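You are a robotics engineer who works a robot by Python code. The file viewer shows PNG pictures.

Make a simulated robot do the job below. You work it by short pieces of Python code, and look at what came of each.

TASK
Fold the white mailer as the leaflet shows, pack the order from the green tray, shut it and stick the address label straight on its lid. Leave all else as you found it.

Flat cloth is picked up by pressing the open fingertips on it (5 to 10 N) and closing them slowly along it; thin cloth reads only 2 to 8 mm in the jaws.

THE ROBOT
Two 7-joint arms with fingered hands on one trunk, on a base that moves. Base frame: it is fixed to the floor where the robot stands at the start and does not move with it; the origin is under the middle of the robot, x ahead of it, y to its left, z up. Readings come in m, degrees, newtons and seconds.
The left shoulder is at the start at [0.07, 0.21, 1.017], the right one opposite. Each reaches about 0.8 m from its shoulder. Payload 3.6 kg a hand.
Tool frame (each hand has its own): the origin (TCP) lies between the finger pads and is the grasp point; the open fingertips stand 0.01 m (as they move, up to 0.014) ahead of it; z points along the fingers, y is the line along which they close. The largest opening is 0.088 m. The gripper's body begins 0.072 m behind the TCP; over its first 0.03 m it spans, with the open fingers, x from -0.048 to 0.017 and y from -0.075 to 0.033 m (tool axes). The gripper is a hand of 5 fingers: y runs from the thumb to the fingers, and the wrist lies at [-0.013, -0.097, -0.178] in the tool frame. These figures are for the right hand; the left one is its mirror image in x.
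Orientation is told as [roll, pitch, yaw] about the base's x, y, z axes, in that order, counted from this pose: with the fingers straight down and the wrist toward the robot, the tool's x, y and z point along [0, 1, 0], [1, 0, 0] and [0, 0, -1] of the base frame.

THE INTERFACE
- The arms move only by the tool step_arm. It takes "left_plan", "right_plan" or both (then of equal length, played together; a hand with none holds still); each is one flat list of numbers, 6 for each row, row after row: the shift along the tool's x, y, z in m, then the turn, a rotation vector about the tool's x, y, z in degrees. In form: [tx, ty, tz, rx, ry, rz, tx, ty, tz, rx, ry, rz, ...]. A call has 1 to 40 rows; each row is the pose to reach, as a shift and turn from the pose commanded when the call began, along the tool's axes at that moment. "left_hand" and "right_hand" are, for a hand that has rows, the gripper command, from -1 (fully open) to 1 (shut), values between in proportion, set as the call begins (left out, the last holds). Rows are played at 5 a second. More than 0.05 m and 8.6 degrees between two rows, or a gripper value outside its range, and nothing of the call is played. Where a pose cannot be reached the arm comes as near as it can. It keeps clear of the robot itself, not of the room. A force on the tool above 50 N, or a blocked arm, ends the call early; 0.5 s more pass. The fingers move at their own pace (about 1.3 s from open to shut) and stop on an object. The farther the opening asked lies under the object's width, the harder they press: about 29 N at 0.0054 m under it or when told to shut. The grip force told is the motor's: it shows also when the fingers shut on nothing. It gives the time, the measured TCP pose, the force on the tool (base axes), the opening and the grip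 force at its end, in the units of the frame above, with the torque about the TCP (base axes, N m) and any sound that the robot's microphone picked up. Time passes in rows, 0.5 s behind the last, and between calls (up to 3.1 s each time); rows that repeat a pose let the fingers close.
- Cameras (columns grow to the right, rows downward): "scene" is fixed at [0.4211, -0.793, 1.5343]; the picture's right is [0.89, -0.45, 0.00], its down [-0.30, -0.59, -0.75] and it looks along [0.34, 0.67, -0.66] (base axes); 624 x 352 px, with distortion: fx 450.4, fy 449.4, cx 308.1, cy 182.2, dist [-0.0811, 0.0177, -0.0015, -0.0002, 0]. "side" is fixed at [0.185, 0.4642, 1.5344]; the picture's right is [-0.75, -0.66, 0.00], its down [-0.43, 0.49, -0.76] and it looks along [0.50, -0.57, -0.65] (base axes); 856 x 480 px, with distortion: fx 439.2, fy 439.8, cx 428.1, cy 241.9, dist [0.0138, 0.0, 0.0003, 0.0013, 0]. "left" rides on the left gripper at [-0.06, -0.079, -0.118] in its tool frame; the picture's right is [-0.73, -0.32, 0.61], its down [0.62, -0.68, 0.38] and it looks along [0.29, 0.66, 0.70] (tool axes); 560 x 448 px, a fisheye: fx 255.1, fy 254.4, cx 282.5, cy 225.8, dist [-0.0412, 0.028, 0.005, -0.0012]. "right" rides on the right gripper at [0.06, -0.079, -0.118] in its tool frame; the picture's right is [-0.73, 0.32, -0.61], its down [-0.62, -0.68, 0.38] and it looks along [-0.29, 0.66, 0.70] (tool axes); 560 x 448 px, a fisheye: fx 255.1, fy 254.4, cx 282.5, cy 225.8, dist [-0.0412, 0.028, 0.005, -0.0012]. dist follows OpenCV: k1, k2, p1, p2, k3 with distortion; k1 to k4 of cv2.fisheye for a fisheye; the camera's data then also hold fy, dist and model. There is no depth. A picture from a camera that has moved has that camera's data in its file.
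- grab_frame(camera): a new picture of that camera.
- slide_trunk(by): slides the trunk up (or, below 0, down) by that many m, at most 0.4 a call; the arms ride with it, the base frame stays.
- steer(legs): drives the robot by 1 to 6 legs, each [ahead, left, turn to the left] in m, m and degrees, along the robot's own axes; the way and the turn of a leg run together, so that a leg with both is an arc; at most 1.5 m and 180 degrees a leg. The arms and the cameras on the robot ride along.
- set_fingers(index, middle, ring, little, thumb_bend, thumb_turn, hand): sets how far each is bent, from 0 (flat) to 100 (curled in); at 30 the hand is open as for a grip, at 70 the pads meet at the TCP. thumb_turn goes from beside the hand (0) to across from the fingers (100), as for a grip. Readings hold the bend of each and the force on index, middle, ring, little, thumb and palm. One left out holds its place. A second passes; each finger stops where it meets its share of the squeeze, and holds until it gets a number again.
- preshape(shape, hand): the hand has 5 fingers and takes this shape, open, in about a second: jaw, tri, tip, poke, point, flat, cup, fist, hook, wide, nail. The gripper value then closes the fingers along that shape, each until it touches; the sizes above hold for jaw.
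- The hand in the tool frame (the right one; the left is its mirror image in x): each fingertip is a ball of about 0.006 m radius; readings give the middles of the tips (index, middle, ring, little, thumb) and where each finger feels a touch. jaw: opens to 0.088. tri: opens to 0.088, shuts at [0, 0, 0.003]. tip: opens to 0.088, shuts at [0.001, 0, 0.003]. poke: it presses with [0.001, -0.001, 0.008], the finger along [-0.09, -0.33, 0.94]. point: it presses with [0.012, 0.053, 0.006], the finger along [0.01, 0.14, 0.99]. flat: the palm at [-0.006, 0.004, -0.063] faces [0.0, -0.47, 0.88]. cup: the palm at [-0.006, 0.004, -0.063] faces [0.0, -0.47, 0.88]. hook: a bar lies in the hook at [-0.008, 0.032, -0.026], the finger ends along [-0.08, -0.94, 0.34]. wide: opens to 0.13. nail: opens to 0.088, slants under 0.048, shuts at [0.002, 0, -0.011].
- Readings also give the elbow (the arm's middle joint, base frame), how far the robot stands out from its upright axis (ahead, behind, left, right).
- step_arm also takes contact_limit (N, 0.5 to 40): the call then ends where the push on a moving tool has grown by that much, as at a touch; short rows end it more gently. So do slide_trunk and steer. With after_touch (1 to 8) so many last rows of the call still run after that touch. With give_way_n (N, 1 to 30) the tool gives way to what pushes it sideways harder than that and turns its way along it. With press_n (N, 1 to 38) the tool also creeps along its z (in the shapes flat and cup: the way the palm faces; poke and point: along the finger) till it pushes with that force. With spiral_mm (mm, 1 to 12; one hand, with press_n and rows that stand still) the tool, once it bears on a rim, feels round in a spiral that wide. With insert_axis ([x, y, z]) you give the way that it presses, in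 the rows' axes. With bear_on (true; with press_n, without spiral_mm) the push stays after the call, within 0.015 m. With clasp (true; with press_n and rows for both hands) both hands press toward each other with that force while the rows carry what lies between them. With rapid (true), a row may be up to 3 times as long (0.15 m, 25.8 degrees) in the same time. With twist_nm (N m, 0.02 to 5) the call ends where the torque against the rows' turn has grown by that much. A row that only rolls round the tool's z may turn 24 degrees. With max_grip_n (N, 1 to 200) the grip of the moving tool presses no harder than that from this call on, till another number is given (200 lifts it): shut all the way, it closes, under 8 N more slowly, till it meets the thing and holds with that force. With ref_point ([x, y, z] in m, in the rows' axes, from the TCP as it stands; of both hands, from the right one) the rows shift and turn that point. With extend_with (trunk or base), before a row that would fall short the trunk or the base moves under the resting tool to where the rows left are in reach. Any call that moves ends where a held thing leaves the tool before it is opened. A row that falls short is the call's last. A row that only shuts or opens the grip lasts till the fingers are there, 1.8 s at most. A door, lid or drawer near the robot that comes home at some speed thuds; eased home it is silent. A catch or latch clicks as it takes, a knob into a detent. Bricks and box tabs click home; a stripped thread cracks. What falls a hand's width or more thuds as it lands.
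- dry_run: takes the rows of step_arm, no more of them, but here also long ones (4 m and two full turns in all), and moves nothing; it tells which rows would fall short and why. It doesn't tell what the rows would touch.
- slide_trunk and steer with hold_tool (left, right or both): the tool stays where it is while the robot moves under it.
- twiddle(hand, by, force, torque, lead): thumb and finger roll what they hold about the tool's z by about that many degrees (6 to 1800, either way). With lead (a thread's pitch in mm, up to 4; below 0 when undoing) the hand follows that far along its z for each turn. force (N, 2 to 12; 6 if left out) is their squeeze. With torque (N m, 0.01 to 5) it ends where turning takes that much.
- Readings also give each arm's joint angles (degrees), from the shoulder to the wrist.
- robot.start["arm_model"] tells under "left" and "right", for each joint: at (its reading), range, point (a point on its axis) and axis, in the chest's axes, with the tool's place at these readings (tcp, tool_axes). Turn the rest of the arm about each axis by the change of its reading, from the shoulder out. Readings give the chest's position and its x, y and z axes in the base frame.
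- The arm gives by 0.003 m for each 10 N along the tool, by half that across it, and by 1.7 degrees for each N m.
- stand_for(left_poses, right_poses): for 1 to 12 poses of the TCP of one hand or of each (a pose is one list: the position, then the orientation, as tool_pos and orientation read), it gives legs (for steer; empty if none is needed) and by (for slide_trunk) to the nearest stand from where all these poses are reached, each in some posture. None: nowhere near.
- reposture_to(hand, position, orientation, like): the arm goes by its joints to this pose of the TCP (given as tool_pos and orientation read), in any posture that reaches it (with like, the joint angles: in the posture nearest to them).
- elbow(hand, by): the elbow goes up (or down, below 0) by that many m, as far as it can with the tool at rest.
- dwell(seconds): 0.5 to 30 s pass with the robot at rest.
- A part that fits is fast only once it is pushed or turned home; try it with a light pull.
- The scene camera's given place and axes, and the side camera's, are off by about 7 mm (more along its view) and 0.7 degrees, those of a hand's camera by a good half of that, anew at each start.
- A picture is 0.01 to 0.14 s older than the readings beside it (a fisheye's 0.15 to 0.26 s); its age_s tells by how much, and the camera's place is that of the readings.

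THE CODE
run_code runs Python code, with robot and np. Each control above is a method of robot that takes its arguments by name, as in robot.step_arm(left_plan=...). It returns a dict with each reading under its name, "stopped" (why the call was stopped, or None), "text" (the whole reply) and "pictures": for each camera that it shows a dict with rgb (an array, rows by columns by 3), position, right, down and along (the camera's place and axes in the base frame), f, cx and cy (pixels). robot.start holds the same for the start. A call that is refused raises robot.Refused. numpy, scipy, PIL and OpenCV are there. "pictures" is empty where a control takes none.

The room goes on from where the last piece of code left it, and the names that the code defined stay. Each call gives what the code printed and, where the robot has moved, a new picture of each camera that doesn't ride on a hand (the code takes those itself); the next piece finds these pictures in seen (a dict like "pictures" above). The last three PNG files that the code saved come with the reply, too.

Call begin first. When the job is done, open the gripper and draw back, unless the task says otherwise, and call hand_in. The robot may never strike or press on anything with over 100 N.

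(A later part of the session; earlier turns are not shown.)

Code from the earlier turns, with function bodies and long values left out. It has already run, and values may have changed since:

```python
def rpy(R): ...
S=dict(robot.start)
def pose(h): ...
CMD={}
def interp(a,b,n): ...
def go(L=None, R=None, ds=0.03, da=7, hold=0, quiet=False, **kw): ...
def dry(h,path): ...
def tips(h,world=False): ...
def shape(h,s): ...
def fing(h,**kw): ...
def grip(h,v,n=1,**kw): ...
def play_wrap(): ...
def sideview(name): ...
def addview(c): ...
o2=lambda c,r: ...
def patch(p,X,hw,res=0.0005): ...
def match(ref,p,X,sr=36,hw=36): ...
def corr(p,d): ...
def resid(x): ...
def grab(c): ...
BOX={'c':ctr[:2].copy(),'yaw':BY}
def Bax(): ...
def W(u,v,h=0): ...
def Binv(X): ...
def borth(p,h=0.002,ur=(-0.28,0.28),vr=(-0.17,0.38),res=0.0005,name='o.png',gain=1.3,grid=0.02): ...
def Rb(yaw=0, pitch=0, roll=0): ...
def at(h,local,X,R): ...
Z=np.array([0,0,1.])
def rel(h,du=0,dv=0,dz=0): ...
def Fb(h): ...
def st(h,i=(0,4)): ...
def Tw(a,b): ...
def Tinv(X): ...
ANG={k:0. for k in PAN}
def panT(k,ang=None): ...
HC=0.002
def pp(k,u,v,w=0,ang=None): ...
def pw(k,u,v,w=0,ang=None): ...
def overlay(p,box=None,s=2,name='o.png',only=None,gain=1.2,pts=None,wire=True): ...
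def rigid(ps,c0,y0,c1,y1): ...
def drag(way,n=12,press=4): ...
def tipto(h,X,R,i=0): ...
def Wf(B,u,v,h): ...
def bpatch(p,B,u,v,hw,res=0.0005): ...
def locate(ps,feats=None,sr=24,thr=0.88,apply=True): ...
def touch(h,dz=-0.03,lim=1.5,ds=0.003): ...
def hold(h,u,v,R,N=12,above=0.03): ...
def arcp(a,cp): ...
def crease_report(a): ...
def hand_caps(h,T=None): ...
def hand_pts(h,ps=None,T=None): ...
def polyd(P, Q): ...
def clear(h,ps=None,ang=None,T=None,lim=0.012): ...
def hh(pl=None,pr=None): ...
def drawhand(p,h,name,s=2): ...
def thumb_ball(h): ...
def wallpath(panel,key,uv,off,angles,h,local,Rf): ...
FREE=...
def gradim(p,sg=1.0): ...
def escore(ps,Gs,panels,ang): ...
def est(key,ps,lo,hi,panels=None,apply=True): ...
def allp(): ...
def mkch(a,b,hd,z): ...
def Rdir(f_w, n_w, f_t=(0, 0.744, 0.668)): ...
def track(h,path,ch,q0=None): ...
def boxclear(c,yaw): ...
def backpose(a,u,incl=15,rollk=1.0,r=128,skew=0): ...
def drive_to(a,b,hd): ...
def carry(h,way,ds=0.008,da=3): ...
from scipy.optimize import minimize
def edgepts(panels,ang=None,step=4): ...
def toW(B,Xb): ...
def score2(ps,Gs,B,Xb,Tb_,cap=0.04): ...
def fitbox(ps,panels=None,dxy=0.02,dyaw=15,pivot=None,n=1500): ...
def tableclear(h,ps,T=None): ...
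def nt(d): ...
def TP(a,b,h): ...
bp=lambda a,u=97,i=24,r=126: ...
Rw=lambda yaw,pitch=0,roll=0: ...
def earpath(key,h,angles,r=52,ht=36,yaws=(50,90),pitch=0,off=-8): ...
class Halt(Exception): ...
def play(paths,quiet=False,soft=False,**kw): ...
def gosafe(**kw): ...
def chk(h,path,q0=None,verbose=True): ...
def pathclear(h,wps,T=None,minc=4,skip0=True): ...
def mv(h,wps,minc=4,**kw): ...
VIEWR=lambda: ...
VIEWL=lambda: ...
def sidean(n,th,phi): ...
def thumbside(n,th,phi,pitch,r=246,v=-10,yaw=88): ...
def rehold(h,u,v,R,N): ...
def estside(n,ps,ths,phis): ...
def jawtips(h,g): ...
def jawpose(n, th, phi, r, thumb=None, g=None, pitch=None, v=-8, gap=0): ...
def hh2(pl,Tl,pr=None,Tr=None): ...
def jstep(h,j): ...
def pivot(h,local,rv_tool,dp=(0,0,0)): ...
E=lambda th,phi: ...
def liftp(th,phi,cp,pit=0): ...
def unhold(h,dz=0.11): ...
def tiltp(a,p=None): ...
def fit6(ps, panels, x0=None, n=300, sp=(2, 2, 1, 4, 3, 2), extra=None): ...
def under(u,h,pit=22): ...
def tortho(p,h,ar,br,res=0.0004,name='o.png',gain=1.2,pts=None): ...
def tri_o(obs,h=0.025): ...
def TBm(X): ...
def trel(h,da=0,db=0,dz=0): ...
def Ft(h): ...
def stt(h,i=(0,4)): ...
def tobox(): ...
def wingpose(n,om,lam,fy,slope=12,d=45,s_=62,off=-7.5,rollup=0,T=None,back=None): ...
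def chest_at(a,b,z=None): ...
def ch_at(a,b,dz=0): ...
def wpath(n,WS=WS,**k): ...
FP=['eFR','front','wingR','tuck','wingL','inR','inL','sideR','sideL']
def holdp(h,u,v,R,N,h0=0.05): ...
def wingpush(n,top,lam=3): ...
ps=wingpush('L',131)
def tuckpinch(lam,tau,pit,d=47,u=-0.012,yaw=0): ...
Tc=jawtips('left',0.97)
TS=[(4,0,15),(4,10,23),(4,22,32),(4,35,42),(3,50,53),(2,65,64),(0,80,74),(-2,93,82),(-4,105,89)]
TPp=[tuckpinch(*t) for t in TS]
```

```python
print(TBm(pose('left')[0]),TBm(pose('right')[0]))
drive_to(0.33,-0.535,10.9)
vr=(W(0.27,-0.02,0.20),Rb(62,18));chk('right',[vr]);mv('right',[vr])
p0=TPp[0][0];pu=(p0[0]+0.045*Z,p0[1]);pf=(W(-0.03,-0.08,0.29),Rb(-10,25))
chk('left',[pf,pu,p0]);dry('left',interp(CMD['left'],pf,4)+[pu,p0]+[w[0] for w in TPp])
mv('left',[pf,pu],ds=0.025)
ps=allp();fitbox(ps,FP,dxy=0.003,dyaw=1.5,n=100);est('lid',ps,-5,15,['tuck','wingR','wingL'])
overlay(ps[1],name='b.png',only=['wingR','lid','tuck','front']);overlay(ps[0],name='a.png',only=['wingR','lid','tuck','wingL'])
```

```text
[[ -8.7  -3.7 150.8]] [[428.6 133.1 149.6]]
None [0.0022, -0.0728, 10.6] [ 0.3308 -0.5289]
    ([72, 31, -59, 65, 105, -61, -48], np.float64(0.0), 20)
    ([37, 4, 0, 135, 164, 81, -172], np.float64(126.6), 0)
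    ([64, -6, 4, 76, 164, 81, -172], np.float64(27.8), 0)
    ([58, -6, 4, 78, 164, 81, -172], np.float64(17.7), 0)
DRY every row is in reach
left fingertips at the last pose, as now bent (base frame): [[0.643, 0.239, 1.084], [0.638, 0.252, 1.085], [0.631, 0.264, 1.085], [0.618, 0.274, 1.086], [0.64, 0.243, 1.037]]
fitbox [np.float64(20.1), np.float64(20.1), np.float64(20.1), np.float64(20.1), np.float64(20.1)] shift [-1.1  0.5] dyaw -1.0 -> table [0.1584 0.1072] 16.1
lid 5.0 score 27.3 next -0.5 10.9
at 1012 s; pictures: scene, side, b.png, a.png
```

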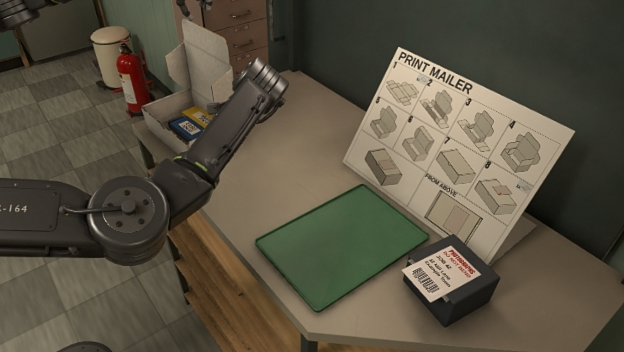

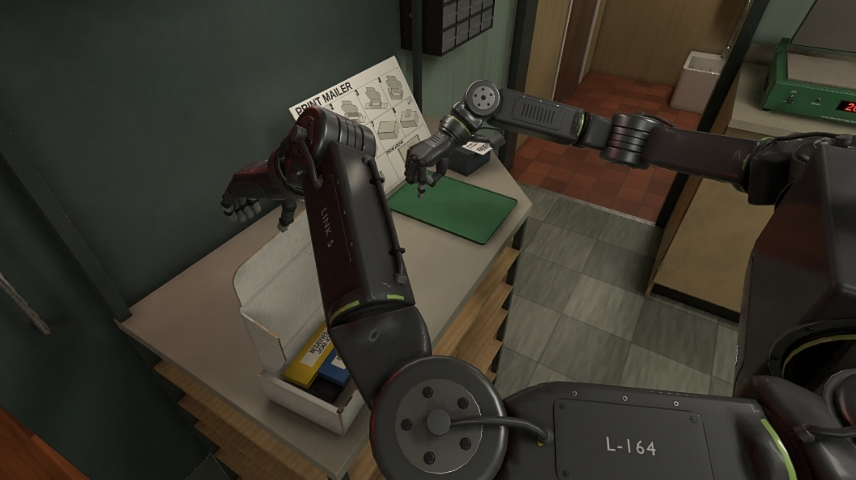

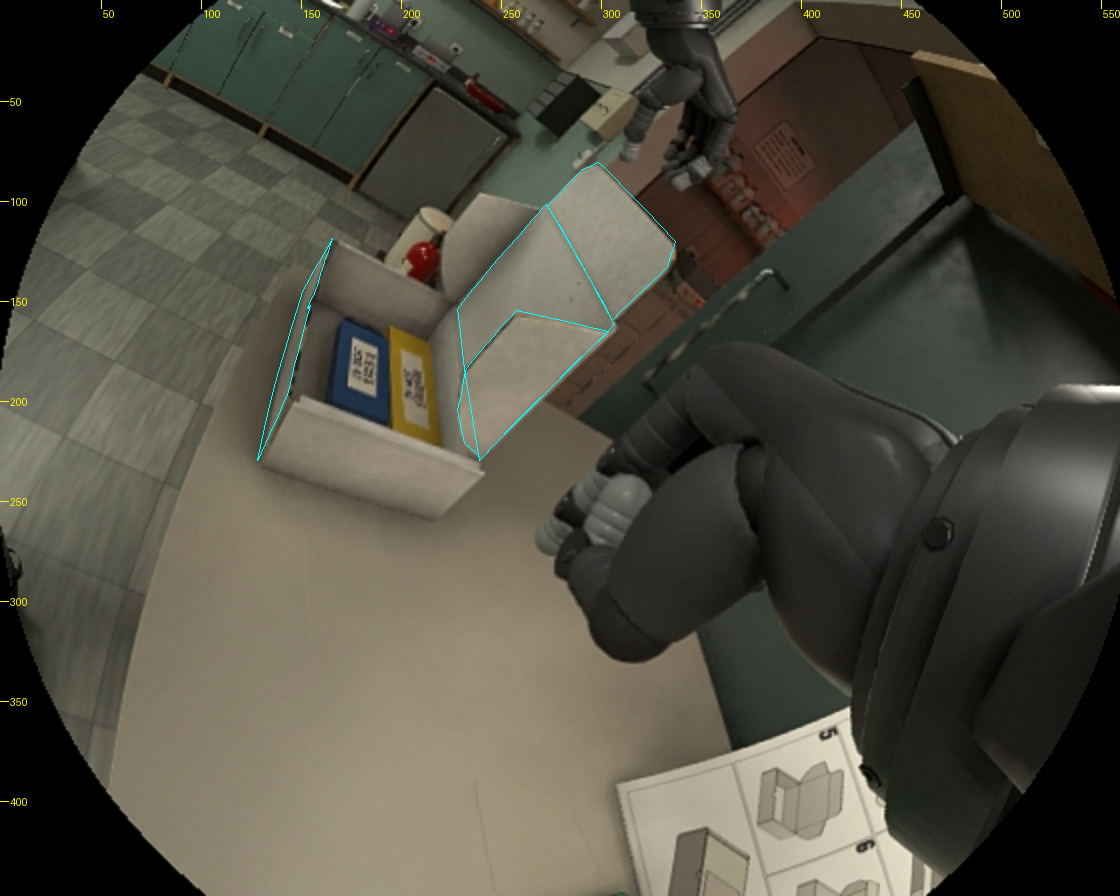

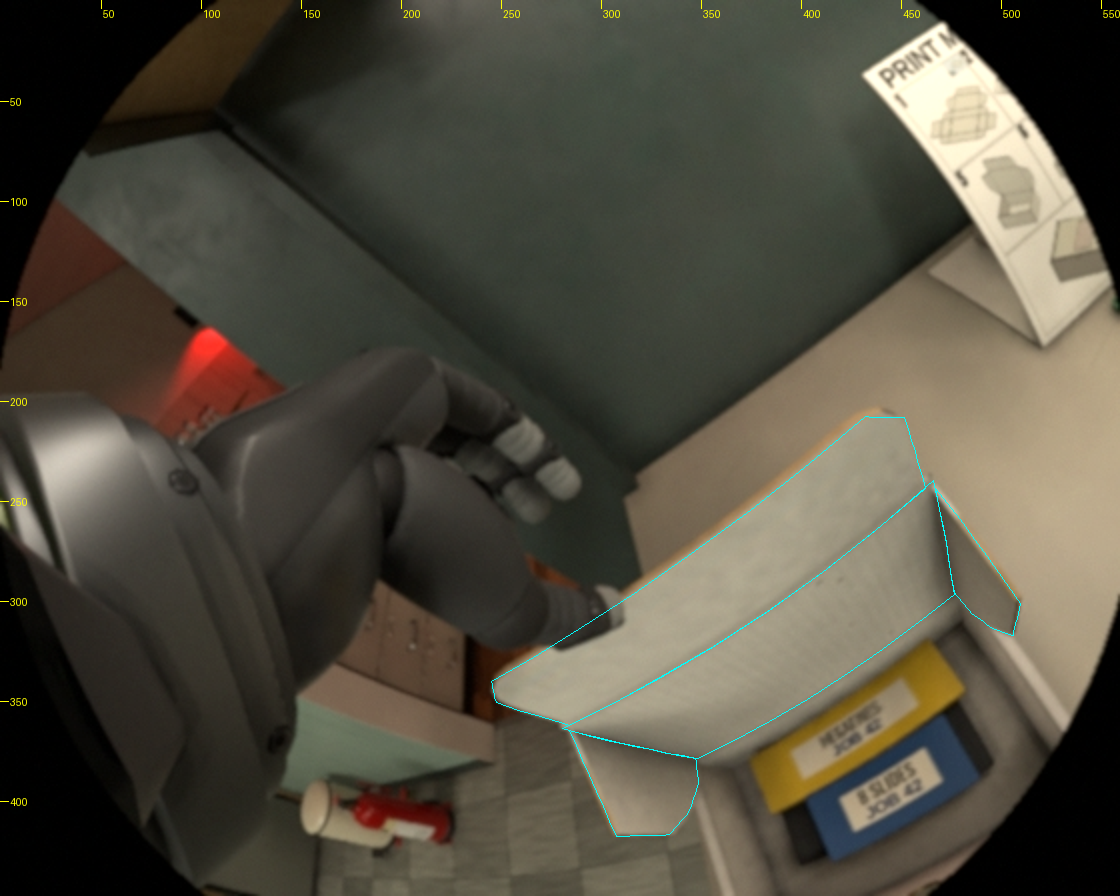

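```python
print(S['left_joint angles'])
TS=[(5,0,15),(5,10,24),(5,22,34),(5,35,44),(4,50,55),(3,65,66),(2,80,76),(1,93,84),(0,105,91)]
TPp=[tuckpinch(*t,d=46) for t in TS];dry('left',[w[0] for w in TPp])
go(L=TPp[0][0],ds=0.008,contact_limit=2,quiet=True)
grip('left',1,4,max_grip_n=18);st('left',[0,1,4])
go(L=[w[0] for w in TPp[1:5]],ds=0.005,da=4,hold=1,quiet=True);st('left',[0,1,4])
ANG.update(TPp[4][1]);ps=allp();overlay(ps[1],(100,40,380,280),4,name='b.png',only=['wingR','lid','tuck','front','back']);overlay(ps[0],name='a.png',only=['wingR','lid','tuck','wingL'])
```

```text
[87.5, 33.1, -67.8, 76.4, 44.9, -73.1, 47.2]
DRY every row is in reach
left fingertips at the last pose, as now bent (base frame): [[0.633, 0.235, 1.082], [0.629, 0.249, 1.083], [0.622, 0.261, 1.082], [0.609, 0.271, 1.083], [0.632, 0.24, 1.035]]
l tips [[-4.7, 77.1, 259.9], [-20.2, 78.2, 262.5], [-12.0, 67.4, 258.0]] F [-0.2 -0.5 -0.4] ff [9.4, 2.4, 3.4, 3.4, 19.0, 0.0] bend [70.0, 71.0, 71.0, 71.0, 70.0, 100.0]
l tips [[-5.7, 41.3, 250.3], [-20.6, 40.5, 252.6], [-11.3, 34.8, 243.2]] F [ 1.2 -3.4  7.7] ff [12.7, 2.8, 4.7, 2.7, 19.6, 0.1] bend [69.0, 71.0, 71.0, 71.0, 70.0, 100.0]
at 1019 s; pictures: scene, side, b.png, a.png
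```

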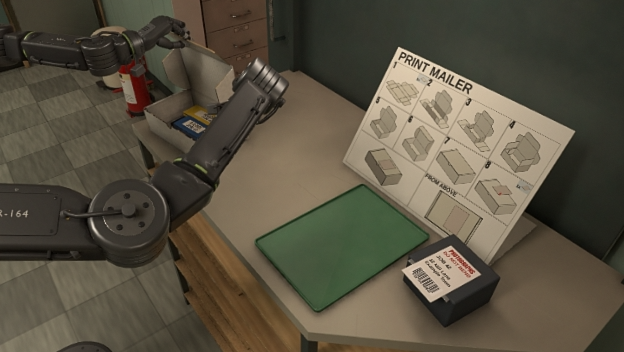

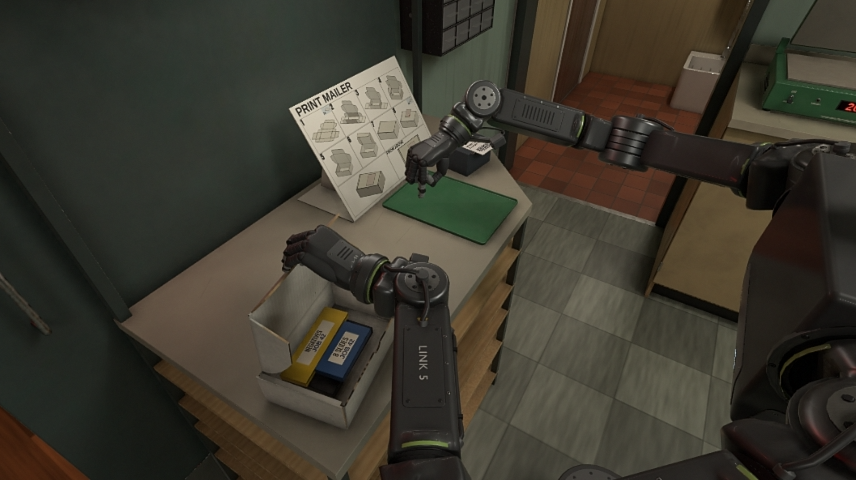

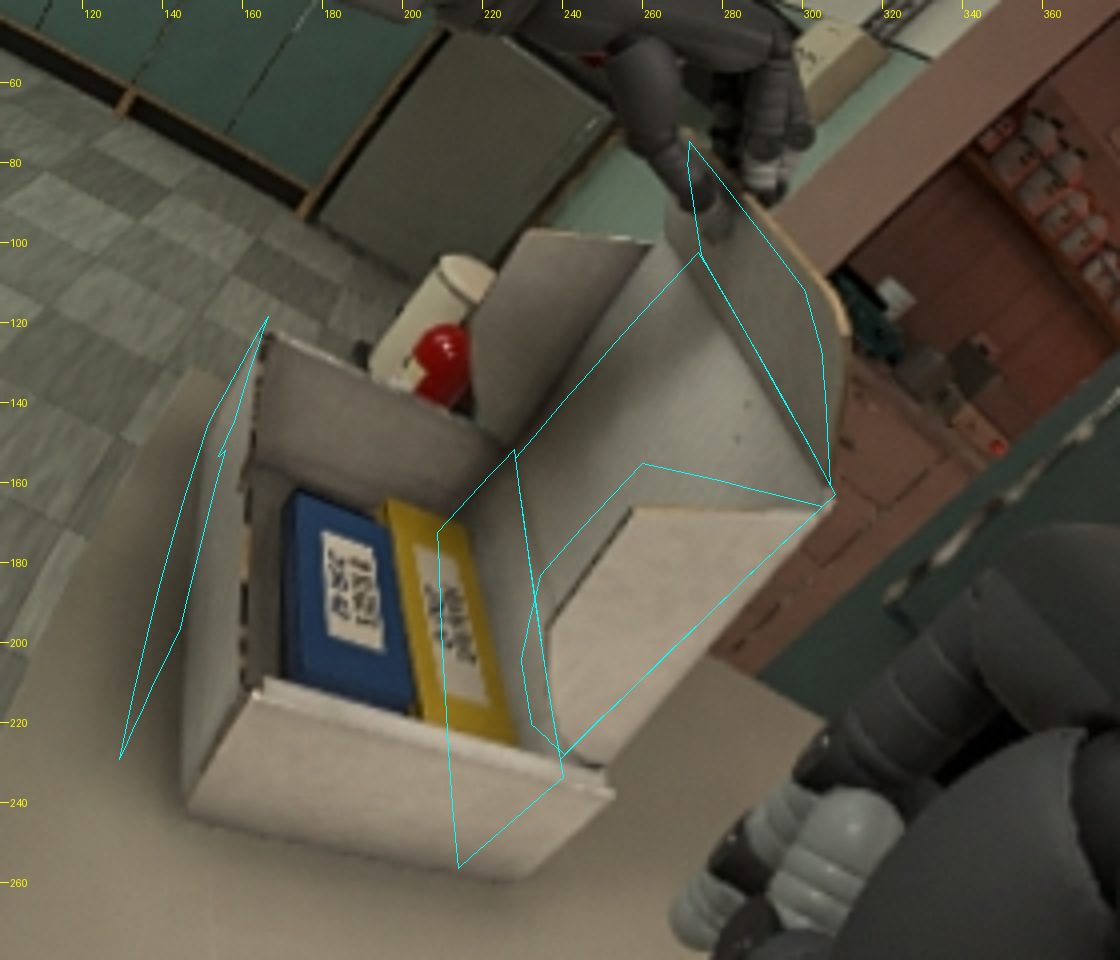

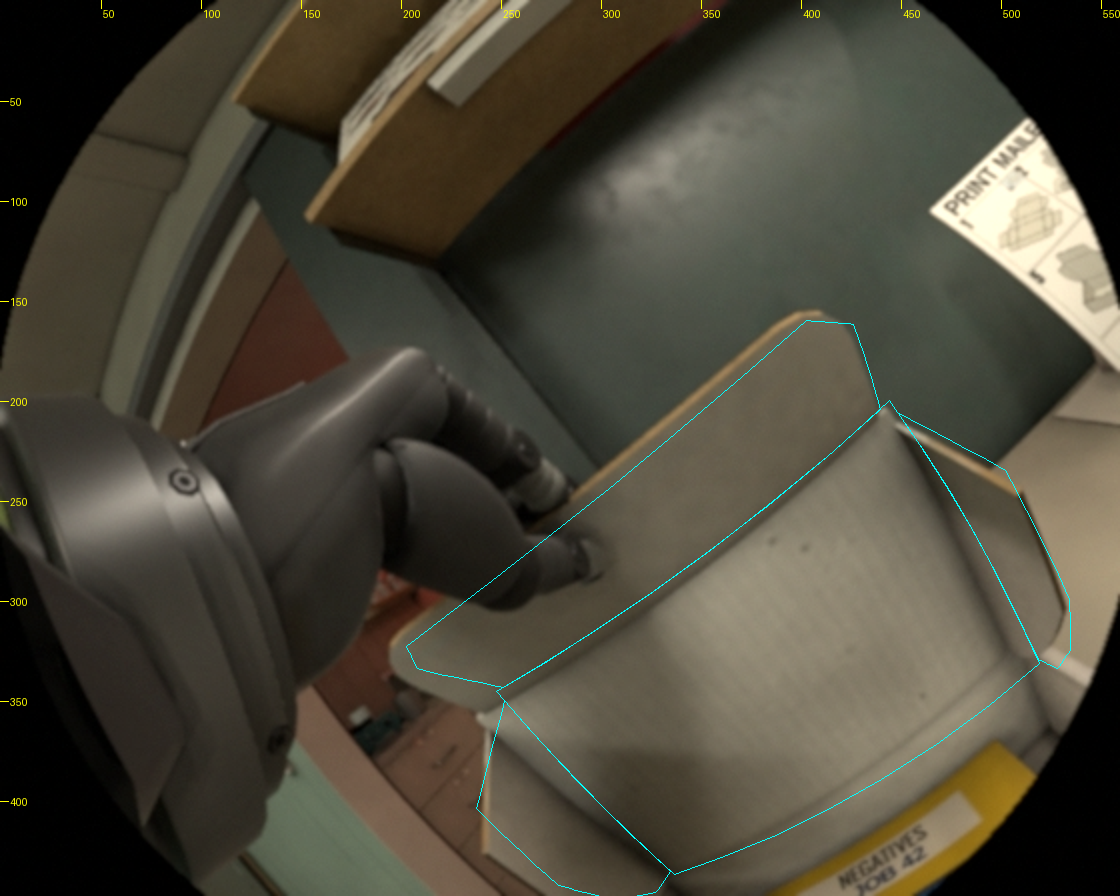

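```python
FREE['lid']=[[(-104,286),(104,286)],[(104,144),(104,280)],[(-104,144),(-104,280)]]
FREE['topR']=None;del FREE['topR']
print({k:FREE[k] for k in ['front','sideR','inR','wingR','tuck']})
BODY=['front','sideR','sideL','inR','inL']
def fitang(ps,keys,rngs,panels,n=400):
    G2=[gradim(p,2.0) for p in ps];G1=[gradim(p,1.0) for p in ps];rng=np.random.default_rng(0);lo,hi=np.array(rngs,float).T
    def sc(x,G,*a):
        Xb,T_=edgepts(panels,ANG|dict(zip(keys,x)));return score2(ps,G,BOX,Xb,T_,*a)
    C=rng.uniform(lo,hi,(n,len(keys)));s=[sc(x,G2,0.025) for x in C];res=[]
    for i in np.argsort(s)[::-1][:4]:
        r=minimize(lambda x:-sc(x,G1),C[i],method='Nelder-Mead',options=dict(initial_simplex=C[i]+np.r_[np.zeros((1,len(keys))),np.eye(len(keys))],xatol=.1,fatol=1e-5));res.append((r.fun,r.x))
    res.sort(key=lambda t:t[0]);print(keys,[(round(-f*1000,1),np.round(x,1).tolist()) for f,x in res]);ANG.update(dict(zip(keys,map(float,res[0][1]))))
fitbox(ps,BODY,dxy=0.02,dyaw=12,n=2500)
fitang(ps,['lid','tuck'],[(0,25),(15,60)],['lid','tuck','wingR','wingL'])
overlay(ps[1],(100,40,380,280),4,name='b.png');overlay(ps[3],(180,150,460,450),4,'c.png')
```

```text
{'front': [[(-110, -142), (-12, -142)], [(12, -142), (110, -142)]], 'sideR': [[(118, -74), (184, -74)], [(118, 74), (184, 74)]], 'inR': [[(190, -71), (257, -68), (257, 68), (190, 71)]], 'wingR': [[(104, 144), (125, 152), (147, 177), (163, 210), (163, 260), (104, 280)]], 'tuck': [[(99, 288), (99, 335), (85, 350), (-85, 350), (-99, 335), (-99, 288)]]}
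fitbox [np.float64(18.0), np.float64(18.0), np.float64(18.0), np.float64(18.0), np.float64(18.0)] shift [12.6  6.3] dyaw 7.3 -> table [0.1546 0.1208] 23.4
['lid', 'tuck'] [(np.float64(19.5), [13.4, 30.4]), (np.float64(19.5), [13.4, 30.5]), (np.float64(19.5), [13.4, 30.4]), (np.float64(19.5), [13.4, 30.3])]
at 1019 s; pictures: b.png, c.png
```

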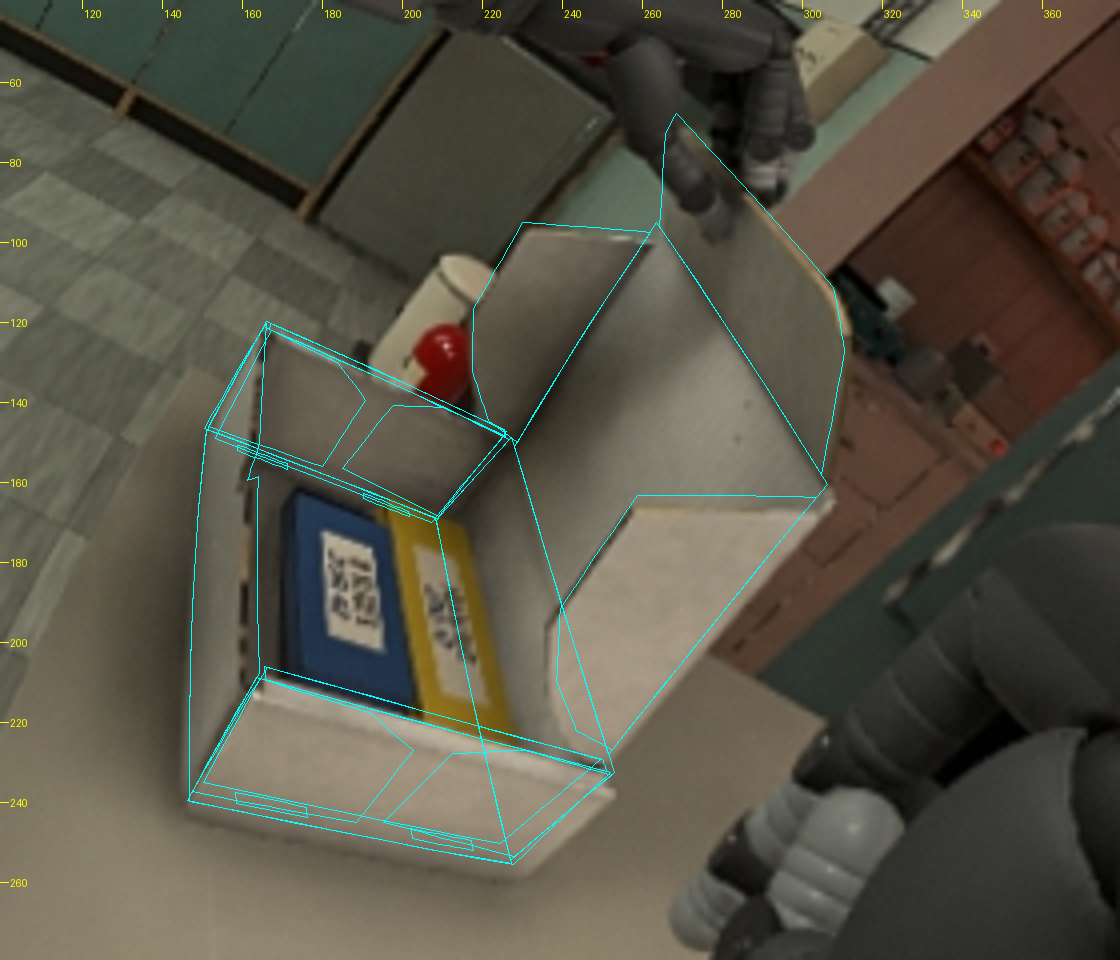

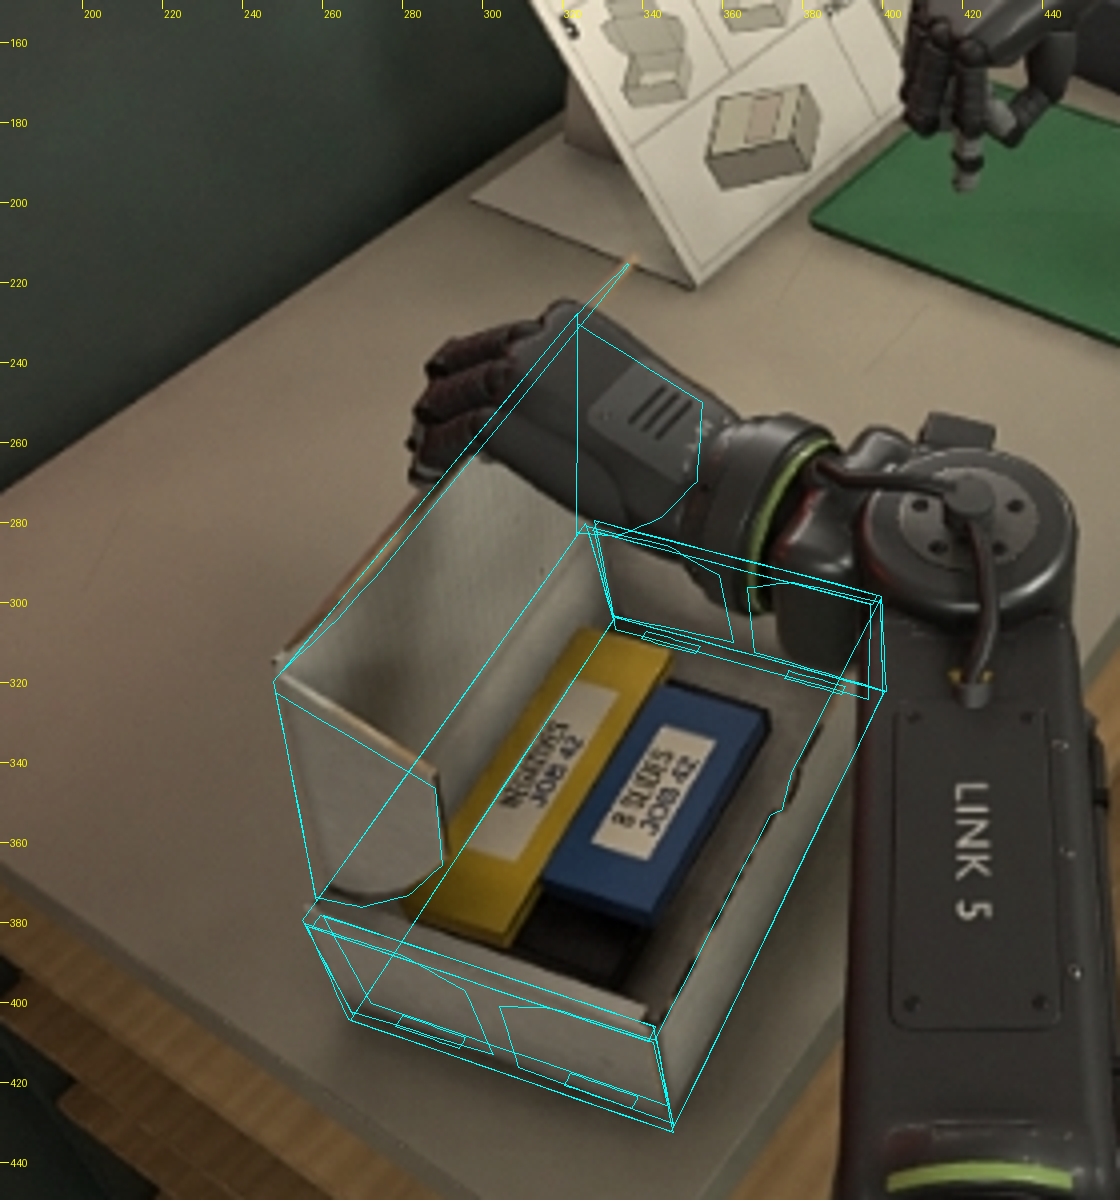

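```python
U,V=Bax();BOX['c']=BOX['c']+0.003*U[:2]
def topanel(k,X,an=None):
    R,t=panT(k,an);return ((Binv(X)-[0,0,HC]-t)@R)*1000
Tw_=tips('left',True);pin=(Tw_[4]+Tw_[0]*0.6+Tw_[1]*0.4)/2;loc=pose('left')[1].T@(pin-pose('left')[0]);q=topanel('tuck',pin);print(q,loc)
yw=rpy(CMD['left'][1]);print(yw)
def tuckpin(lam,tau,pit,d,u):
    an=dict(ANG);an['lid']=lam;an['tuck']=tau;return at('left',loc,pw('tuck',u,286+d,-1,an),Rb(-7,pit)),an
dd=q[1]-286
TS2=[(9,38,56),(5,48,60),(2,60,66),(0,72,73)]
TPp=[tuckpin(*t,dd,q[0]) for t in TS2];print(np.round(Binv(CMD['left'][0])*1000),[np.round(Binv(p[0][0])*1000) for p in TPp])
go(L=[w[0] for w in TPp],ds=0.005,da=4,hold=1,quiet=True);st('left',[0,1,4])
ANG.update(TPp[-1][1]);ps=allp();fitbox(ps,BODY,dxy=0.008,dyaw=5,n=500);fitang(ps,['lid','tuck'],[(-8,20),(40,90)],['lid','tuck','wingR','wingL'])
overlay(ps[1],(100,40,380,280),4,name='b.png');overlay(ps[0],name='a.png',only=['wingR','lid','tuck','wingL'])
```

```text
[ -8.8169 330.9978   0.3254] [-0.     -0.0022  0.0025]
[ -0.     -55.      16.1171]
[ -9.  28. 247.] [array([ -9.,  34., 251.]), array([ -9.,  41., 248.]), array([ -9.,  44., 243.]), array([ -9.,  45., 235.])]
l tips [[-3.3, 47.1, 239.1], [-16.2, 47.4, 240.7], [-9.4, 43.6, 230.7]] F [ 1.3 -2.3  4.9] ff [13.0, 1.9, 4.9, 1.9, 18.5, 0.1] bend [69.0, 71.0, 71.0, 71.0, 70.0, 100.0]
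fitbox [np.float64(15.9), np.float64(15.9), np.float64(15.9), np.float64(15.9), np.float64(15.8)] shift [8.5 5.5] dyaw 1.5 -> table [0.1537 0.1309] 24.9
['lid', 'tuck'] [(np.float64(20.1), [3.6, 63.6]), (np.float64(20.1), [3.6, 63.5]), (np.float64(20.1), [3.6, 63.6]), (np.float64(20.1), [3.7, 63.3])]
at 1022 s; pictures: scene, side, b.png, a.png
```

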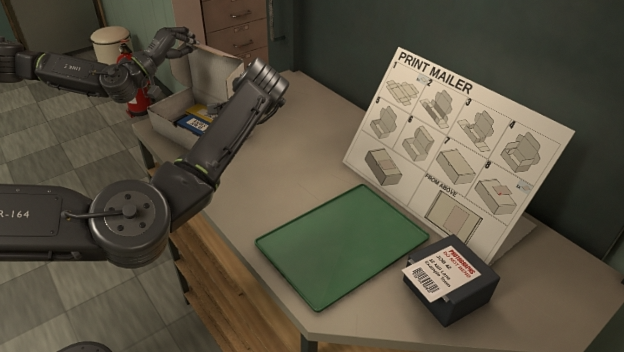

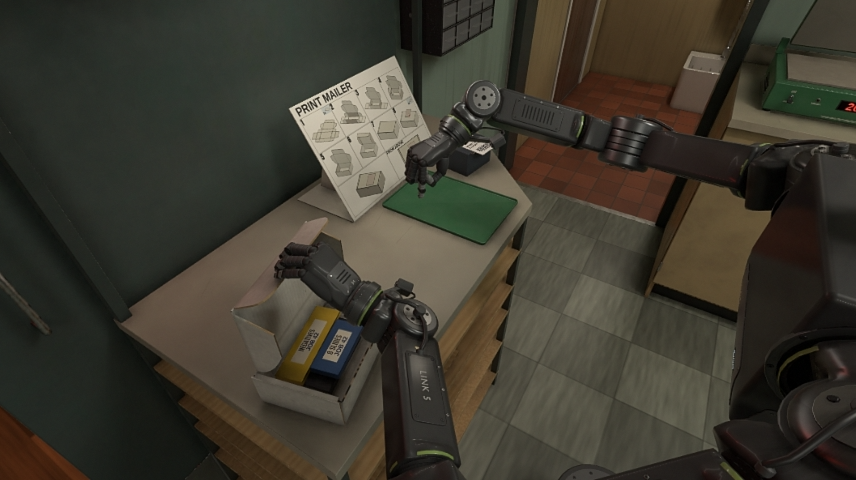

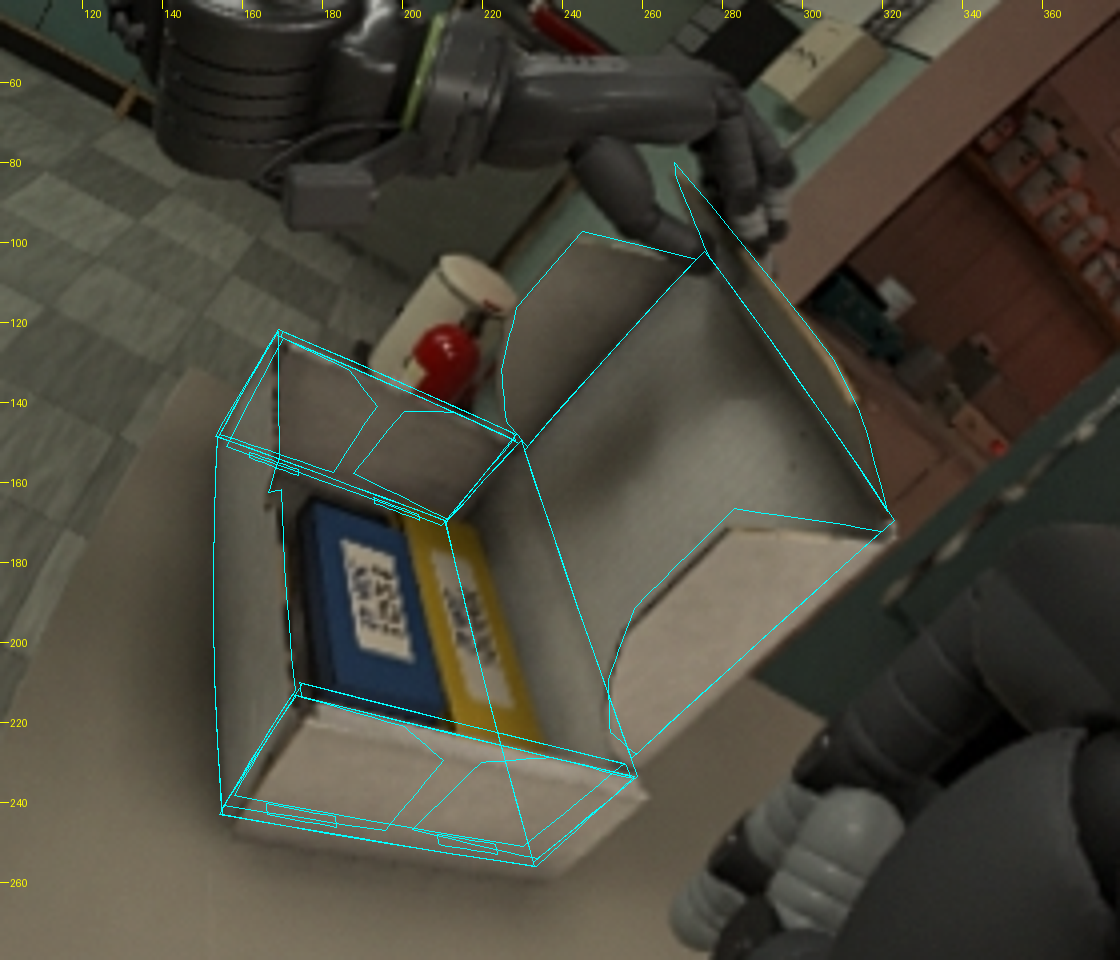

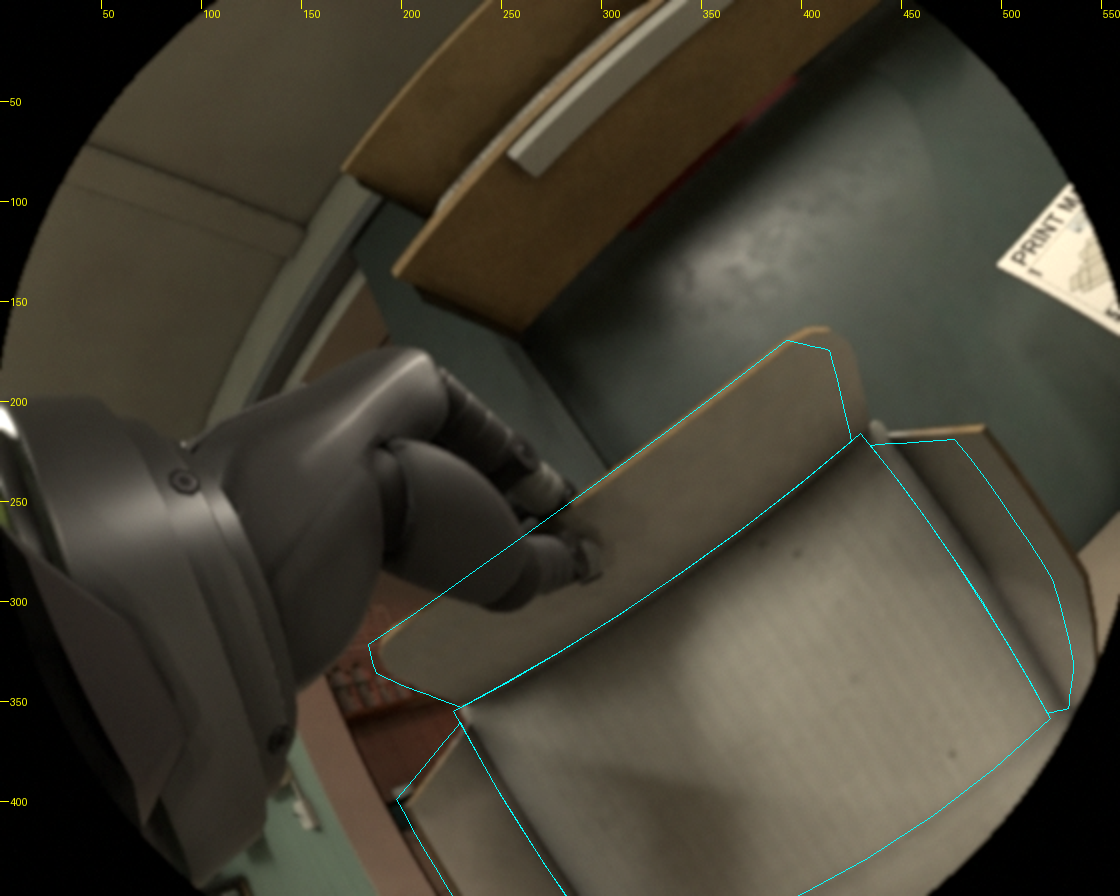

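```python
x,f6=fit6(ps,BODY,n=1500,sp=(4,4,3,1.5,1,4))
print(np.round(f6(np.array([[0.115,-0.073,0],[0.115,0.073,0],[-0.115,-0.073,0],[-0.115,0.073,0]]))*1000))
for hp in [(W(0.045,-0.012,0.04),Rb(70,15)),(W(0.065,-0.05,0.012),Rb(80,8))]:
    print(clear('right',hp,lim=0.02),hh2(None,None,hp,None),hh2(tuckpin(0,105,91,dd,q[0])[0],None,hp,None));chk('right',[hp])
overlay(ps[3],(180,150,460,450),4,'c.png');overlay(ps[2],(120,20,280,180),6,'a.png')
```

```text
18.0 [ 0.4  3.3  0.6  1.2 -4.   2.8]
18.0 [ 0.4  3.7  0.9  1.3 -4.   3.2]
18.0 [ 0.3  3.6  1.2  1.3 -4.1  3.2]
18.0 [ 0.6  3.7  0.5  1.3 -3.9  3.2]
[[ 116.  -64.  -19.]
 [ 113.   82.  -12.]
 [-113.  -69.   -3.]
 [-116.   76.    4.]]
{'wingR/palm': 11, 'inR/t1': 19, 'wingR/neck': 20, 'stripR/t1': 20} (72, 'cam', 'cam') (39, 'cam', 'palm')
    ([72, -19, -52, 2, 100, -56, -87], np.float64(34.6), 0)
{'inR/t1': -2, 'stripR/t1': -1, 'base/i3': 1, 'front/t1': 2, 'table/i3': 3, 'eFR/t1': 4, 'inR/t2': 4, 'sideR/t1': 5, 'front/t2': 6, 'front/palm': 8, 'front/t3': 8, 'stripR/neck': 10, 'eFR/t2': 11, 'sideR/neck': 11, 'front/i1': 12, 'inR/neck': 12, 'sideR/t2': 13, 'base/i2': 14, 'front/i2': 14, 'stripR/palm': 14, 'front/i3': 15, 'eFR/neck': 15, 'inR/palm': 15, 'base/t2': 16, 'inR/l3': 16, 'base/t3': 17, 'stripR/t2': 17, 'sideR/palm': 18, 'stripR/l3': 19, 'inR/t3': 19, 'inR/r3': 20} (88, 'cam', 'wrist') (19, 'cam', 'palm')
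    ([71, -18, -58, 2, 99, -64, -92], np.float64(26.8), 0)
at 1022 s; pictures: c.png, a.png
```

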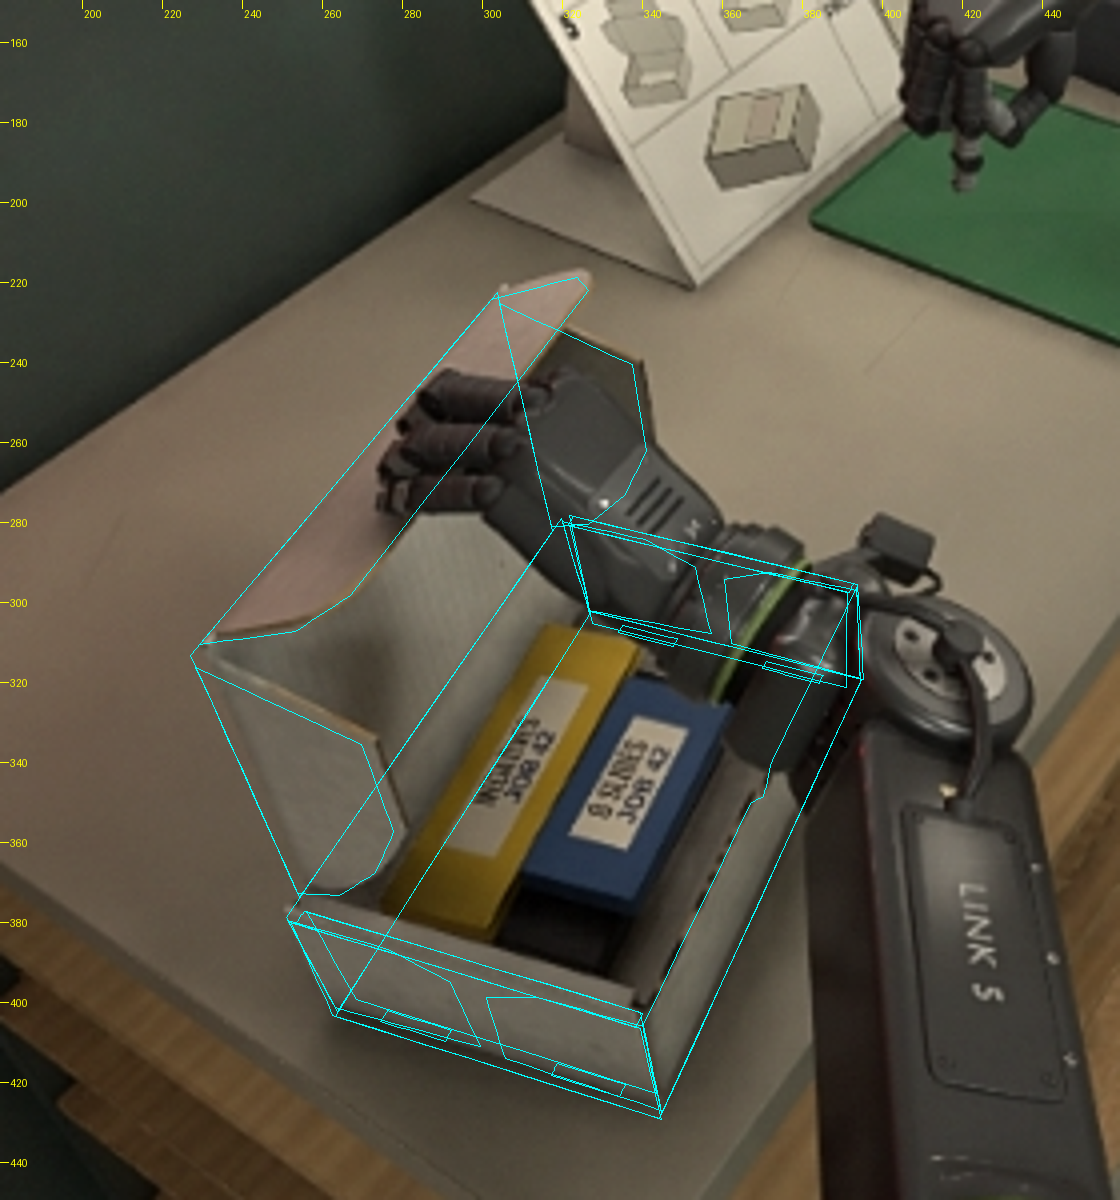

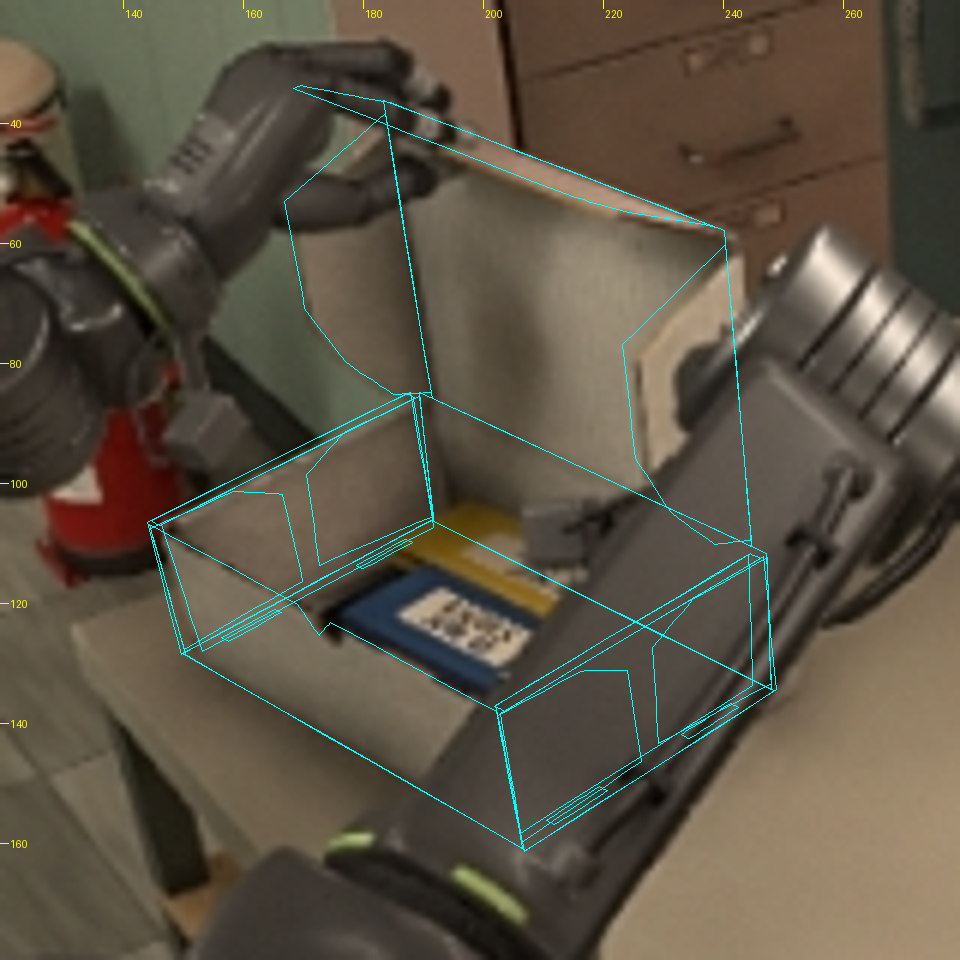

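```python
U,V=Bax();BOX['c']=BOX['c']+0.004*U[:2]
def repin():
    global loc,q,dd,dyw
    Tw_=tips('left',True);pin=(Tw_[4]+Tw_[0]*0.6+Tw_[1]*0.4)/2;loc=pose('left')[1].T@(pin-pose('left')[0]);q=topanel('tuck',pin);dd=q[1]-286;dyw=16.117-BOX['yaw'];print(np.round(q,1),dyw)
repin()
def tuckpin(lam,tau,pit,d,u):
    an=dict(ANG);an['lid']=lam;an['tuck']=tau;return at('left',loc,pw('tuck',u,286+d,-1,an),Rb(dyw,pit)),an
TS2=[(3,74,76),(3,84,82),(3,93,87),(3,101,91)]
TPp=[tuckpin(*t,dd,q[0]) for t in TS2];print(np.round(Binv(CMD['left'][0])*1000),[np.round(Binv(p[0][0])*1000) for p in TPp]);print(nt(clear('left',*TPp[-1],lim=0.008)))
go(L=[w[0] for w in TPp],ds=0.005,da=4,hold=1,quiet=True);st('left',[0,1,4])
ANG.update(TPp[-1][1]);ps=allp();fitbox(ps,BODY,dxy=0.006,dyaw=3,n=300);fitang(ps,['lid','tuck'],[(-8,20),(80,115)],['lid','tuck','wingR','wingL'])
overlay(ps[1],(100,40,380,280),4,name='b.png');overlay(ps[3],(180,150,460,450),4,'c.png')
```

```text
[-10.3 333.7   1.3] -8.80588905625687
[-10.  35. 235.] [array([-11.,  33., 232.]), array([-11.,  31., 223.]), array([-11.,  30., 216.]), array([-11.,  31., 209.])]
{'tuck/r3': -4, 'tuck/t3': -4, 'tuck/i3': -3, 'tuck/t2': -3, 'tuck/m3': -2, 'tuck/l3': -1, 'tuck/l2': 6, 'tuck/r2': 7, 'tuck/i2': 7}
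l tips [[-4.6, 28.6, 213.1], [-18.8, 30.0, 213.4], [-11.6, 30.9, 203.1]] F [-0.  -1.7  4. ] ff [12.3, 1.7, 6.5, 2.8, 18.9, 0.0] bend [70.0, 71.0, 71.0, 72.0, 70.0, 100.0]
fitbox [np.float64(15.0), np.float64(15.0), np.float64(14.9), np.float64(14.9), np.float64(14.9)] shift [ 6.4 -1.4] dyaw -1.1 -> table [0.1602 0.1379] 23.8
['lid', 'tuck'] [(np.float64(24.5), [5.9, 96.0]), (np.float64(24.5), [5.9, 95.9]), (np.float64(24.4), [5.9, 96.0]), (np.float64(24.4), [5.8, 96.2])]
at 1024 s; pictures: scene, side, b.png, c.png
```

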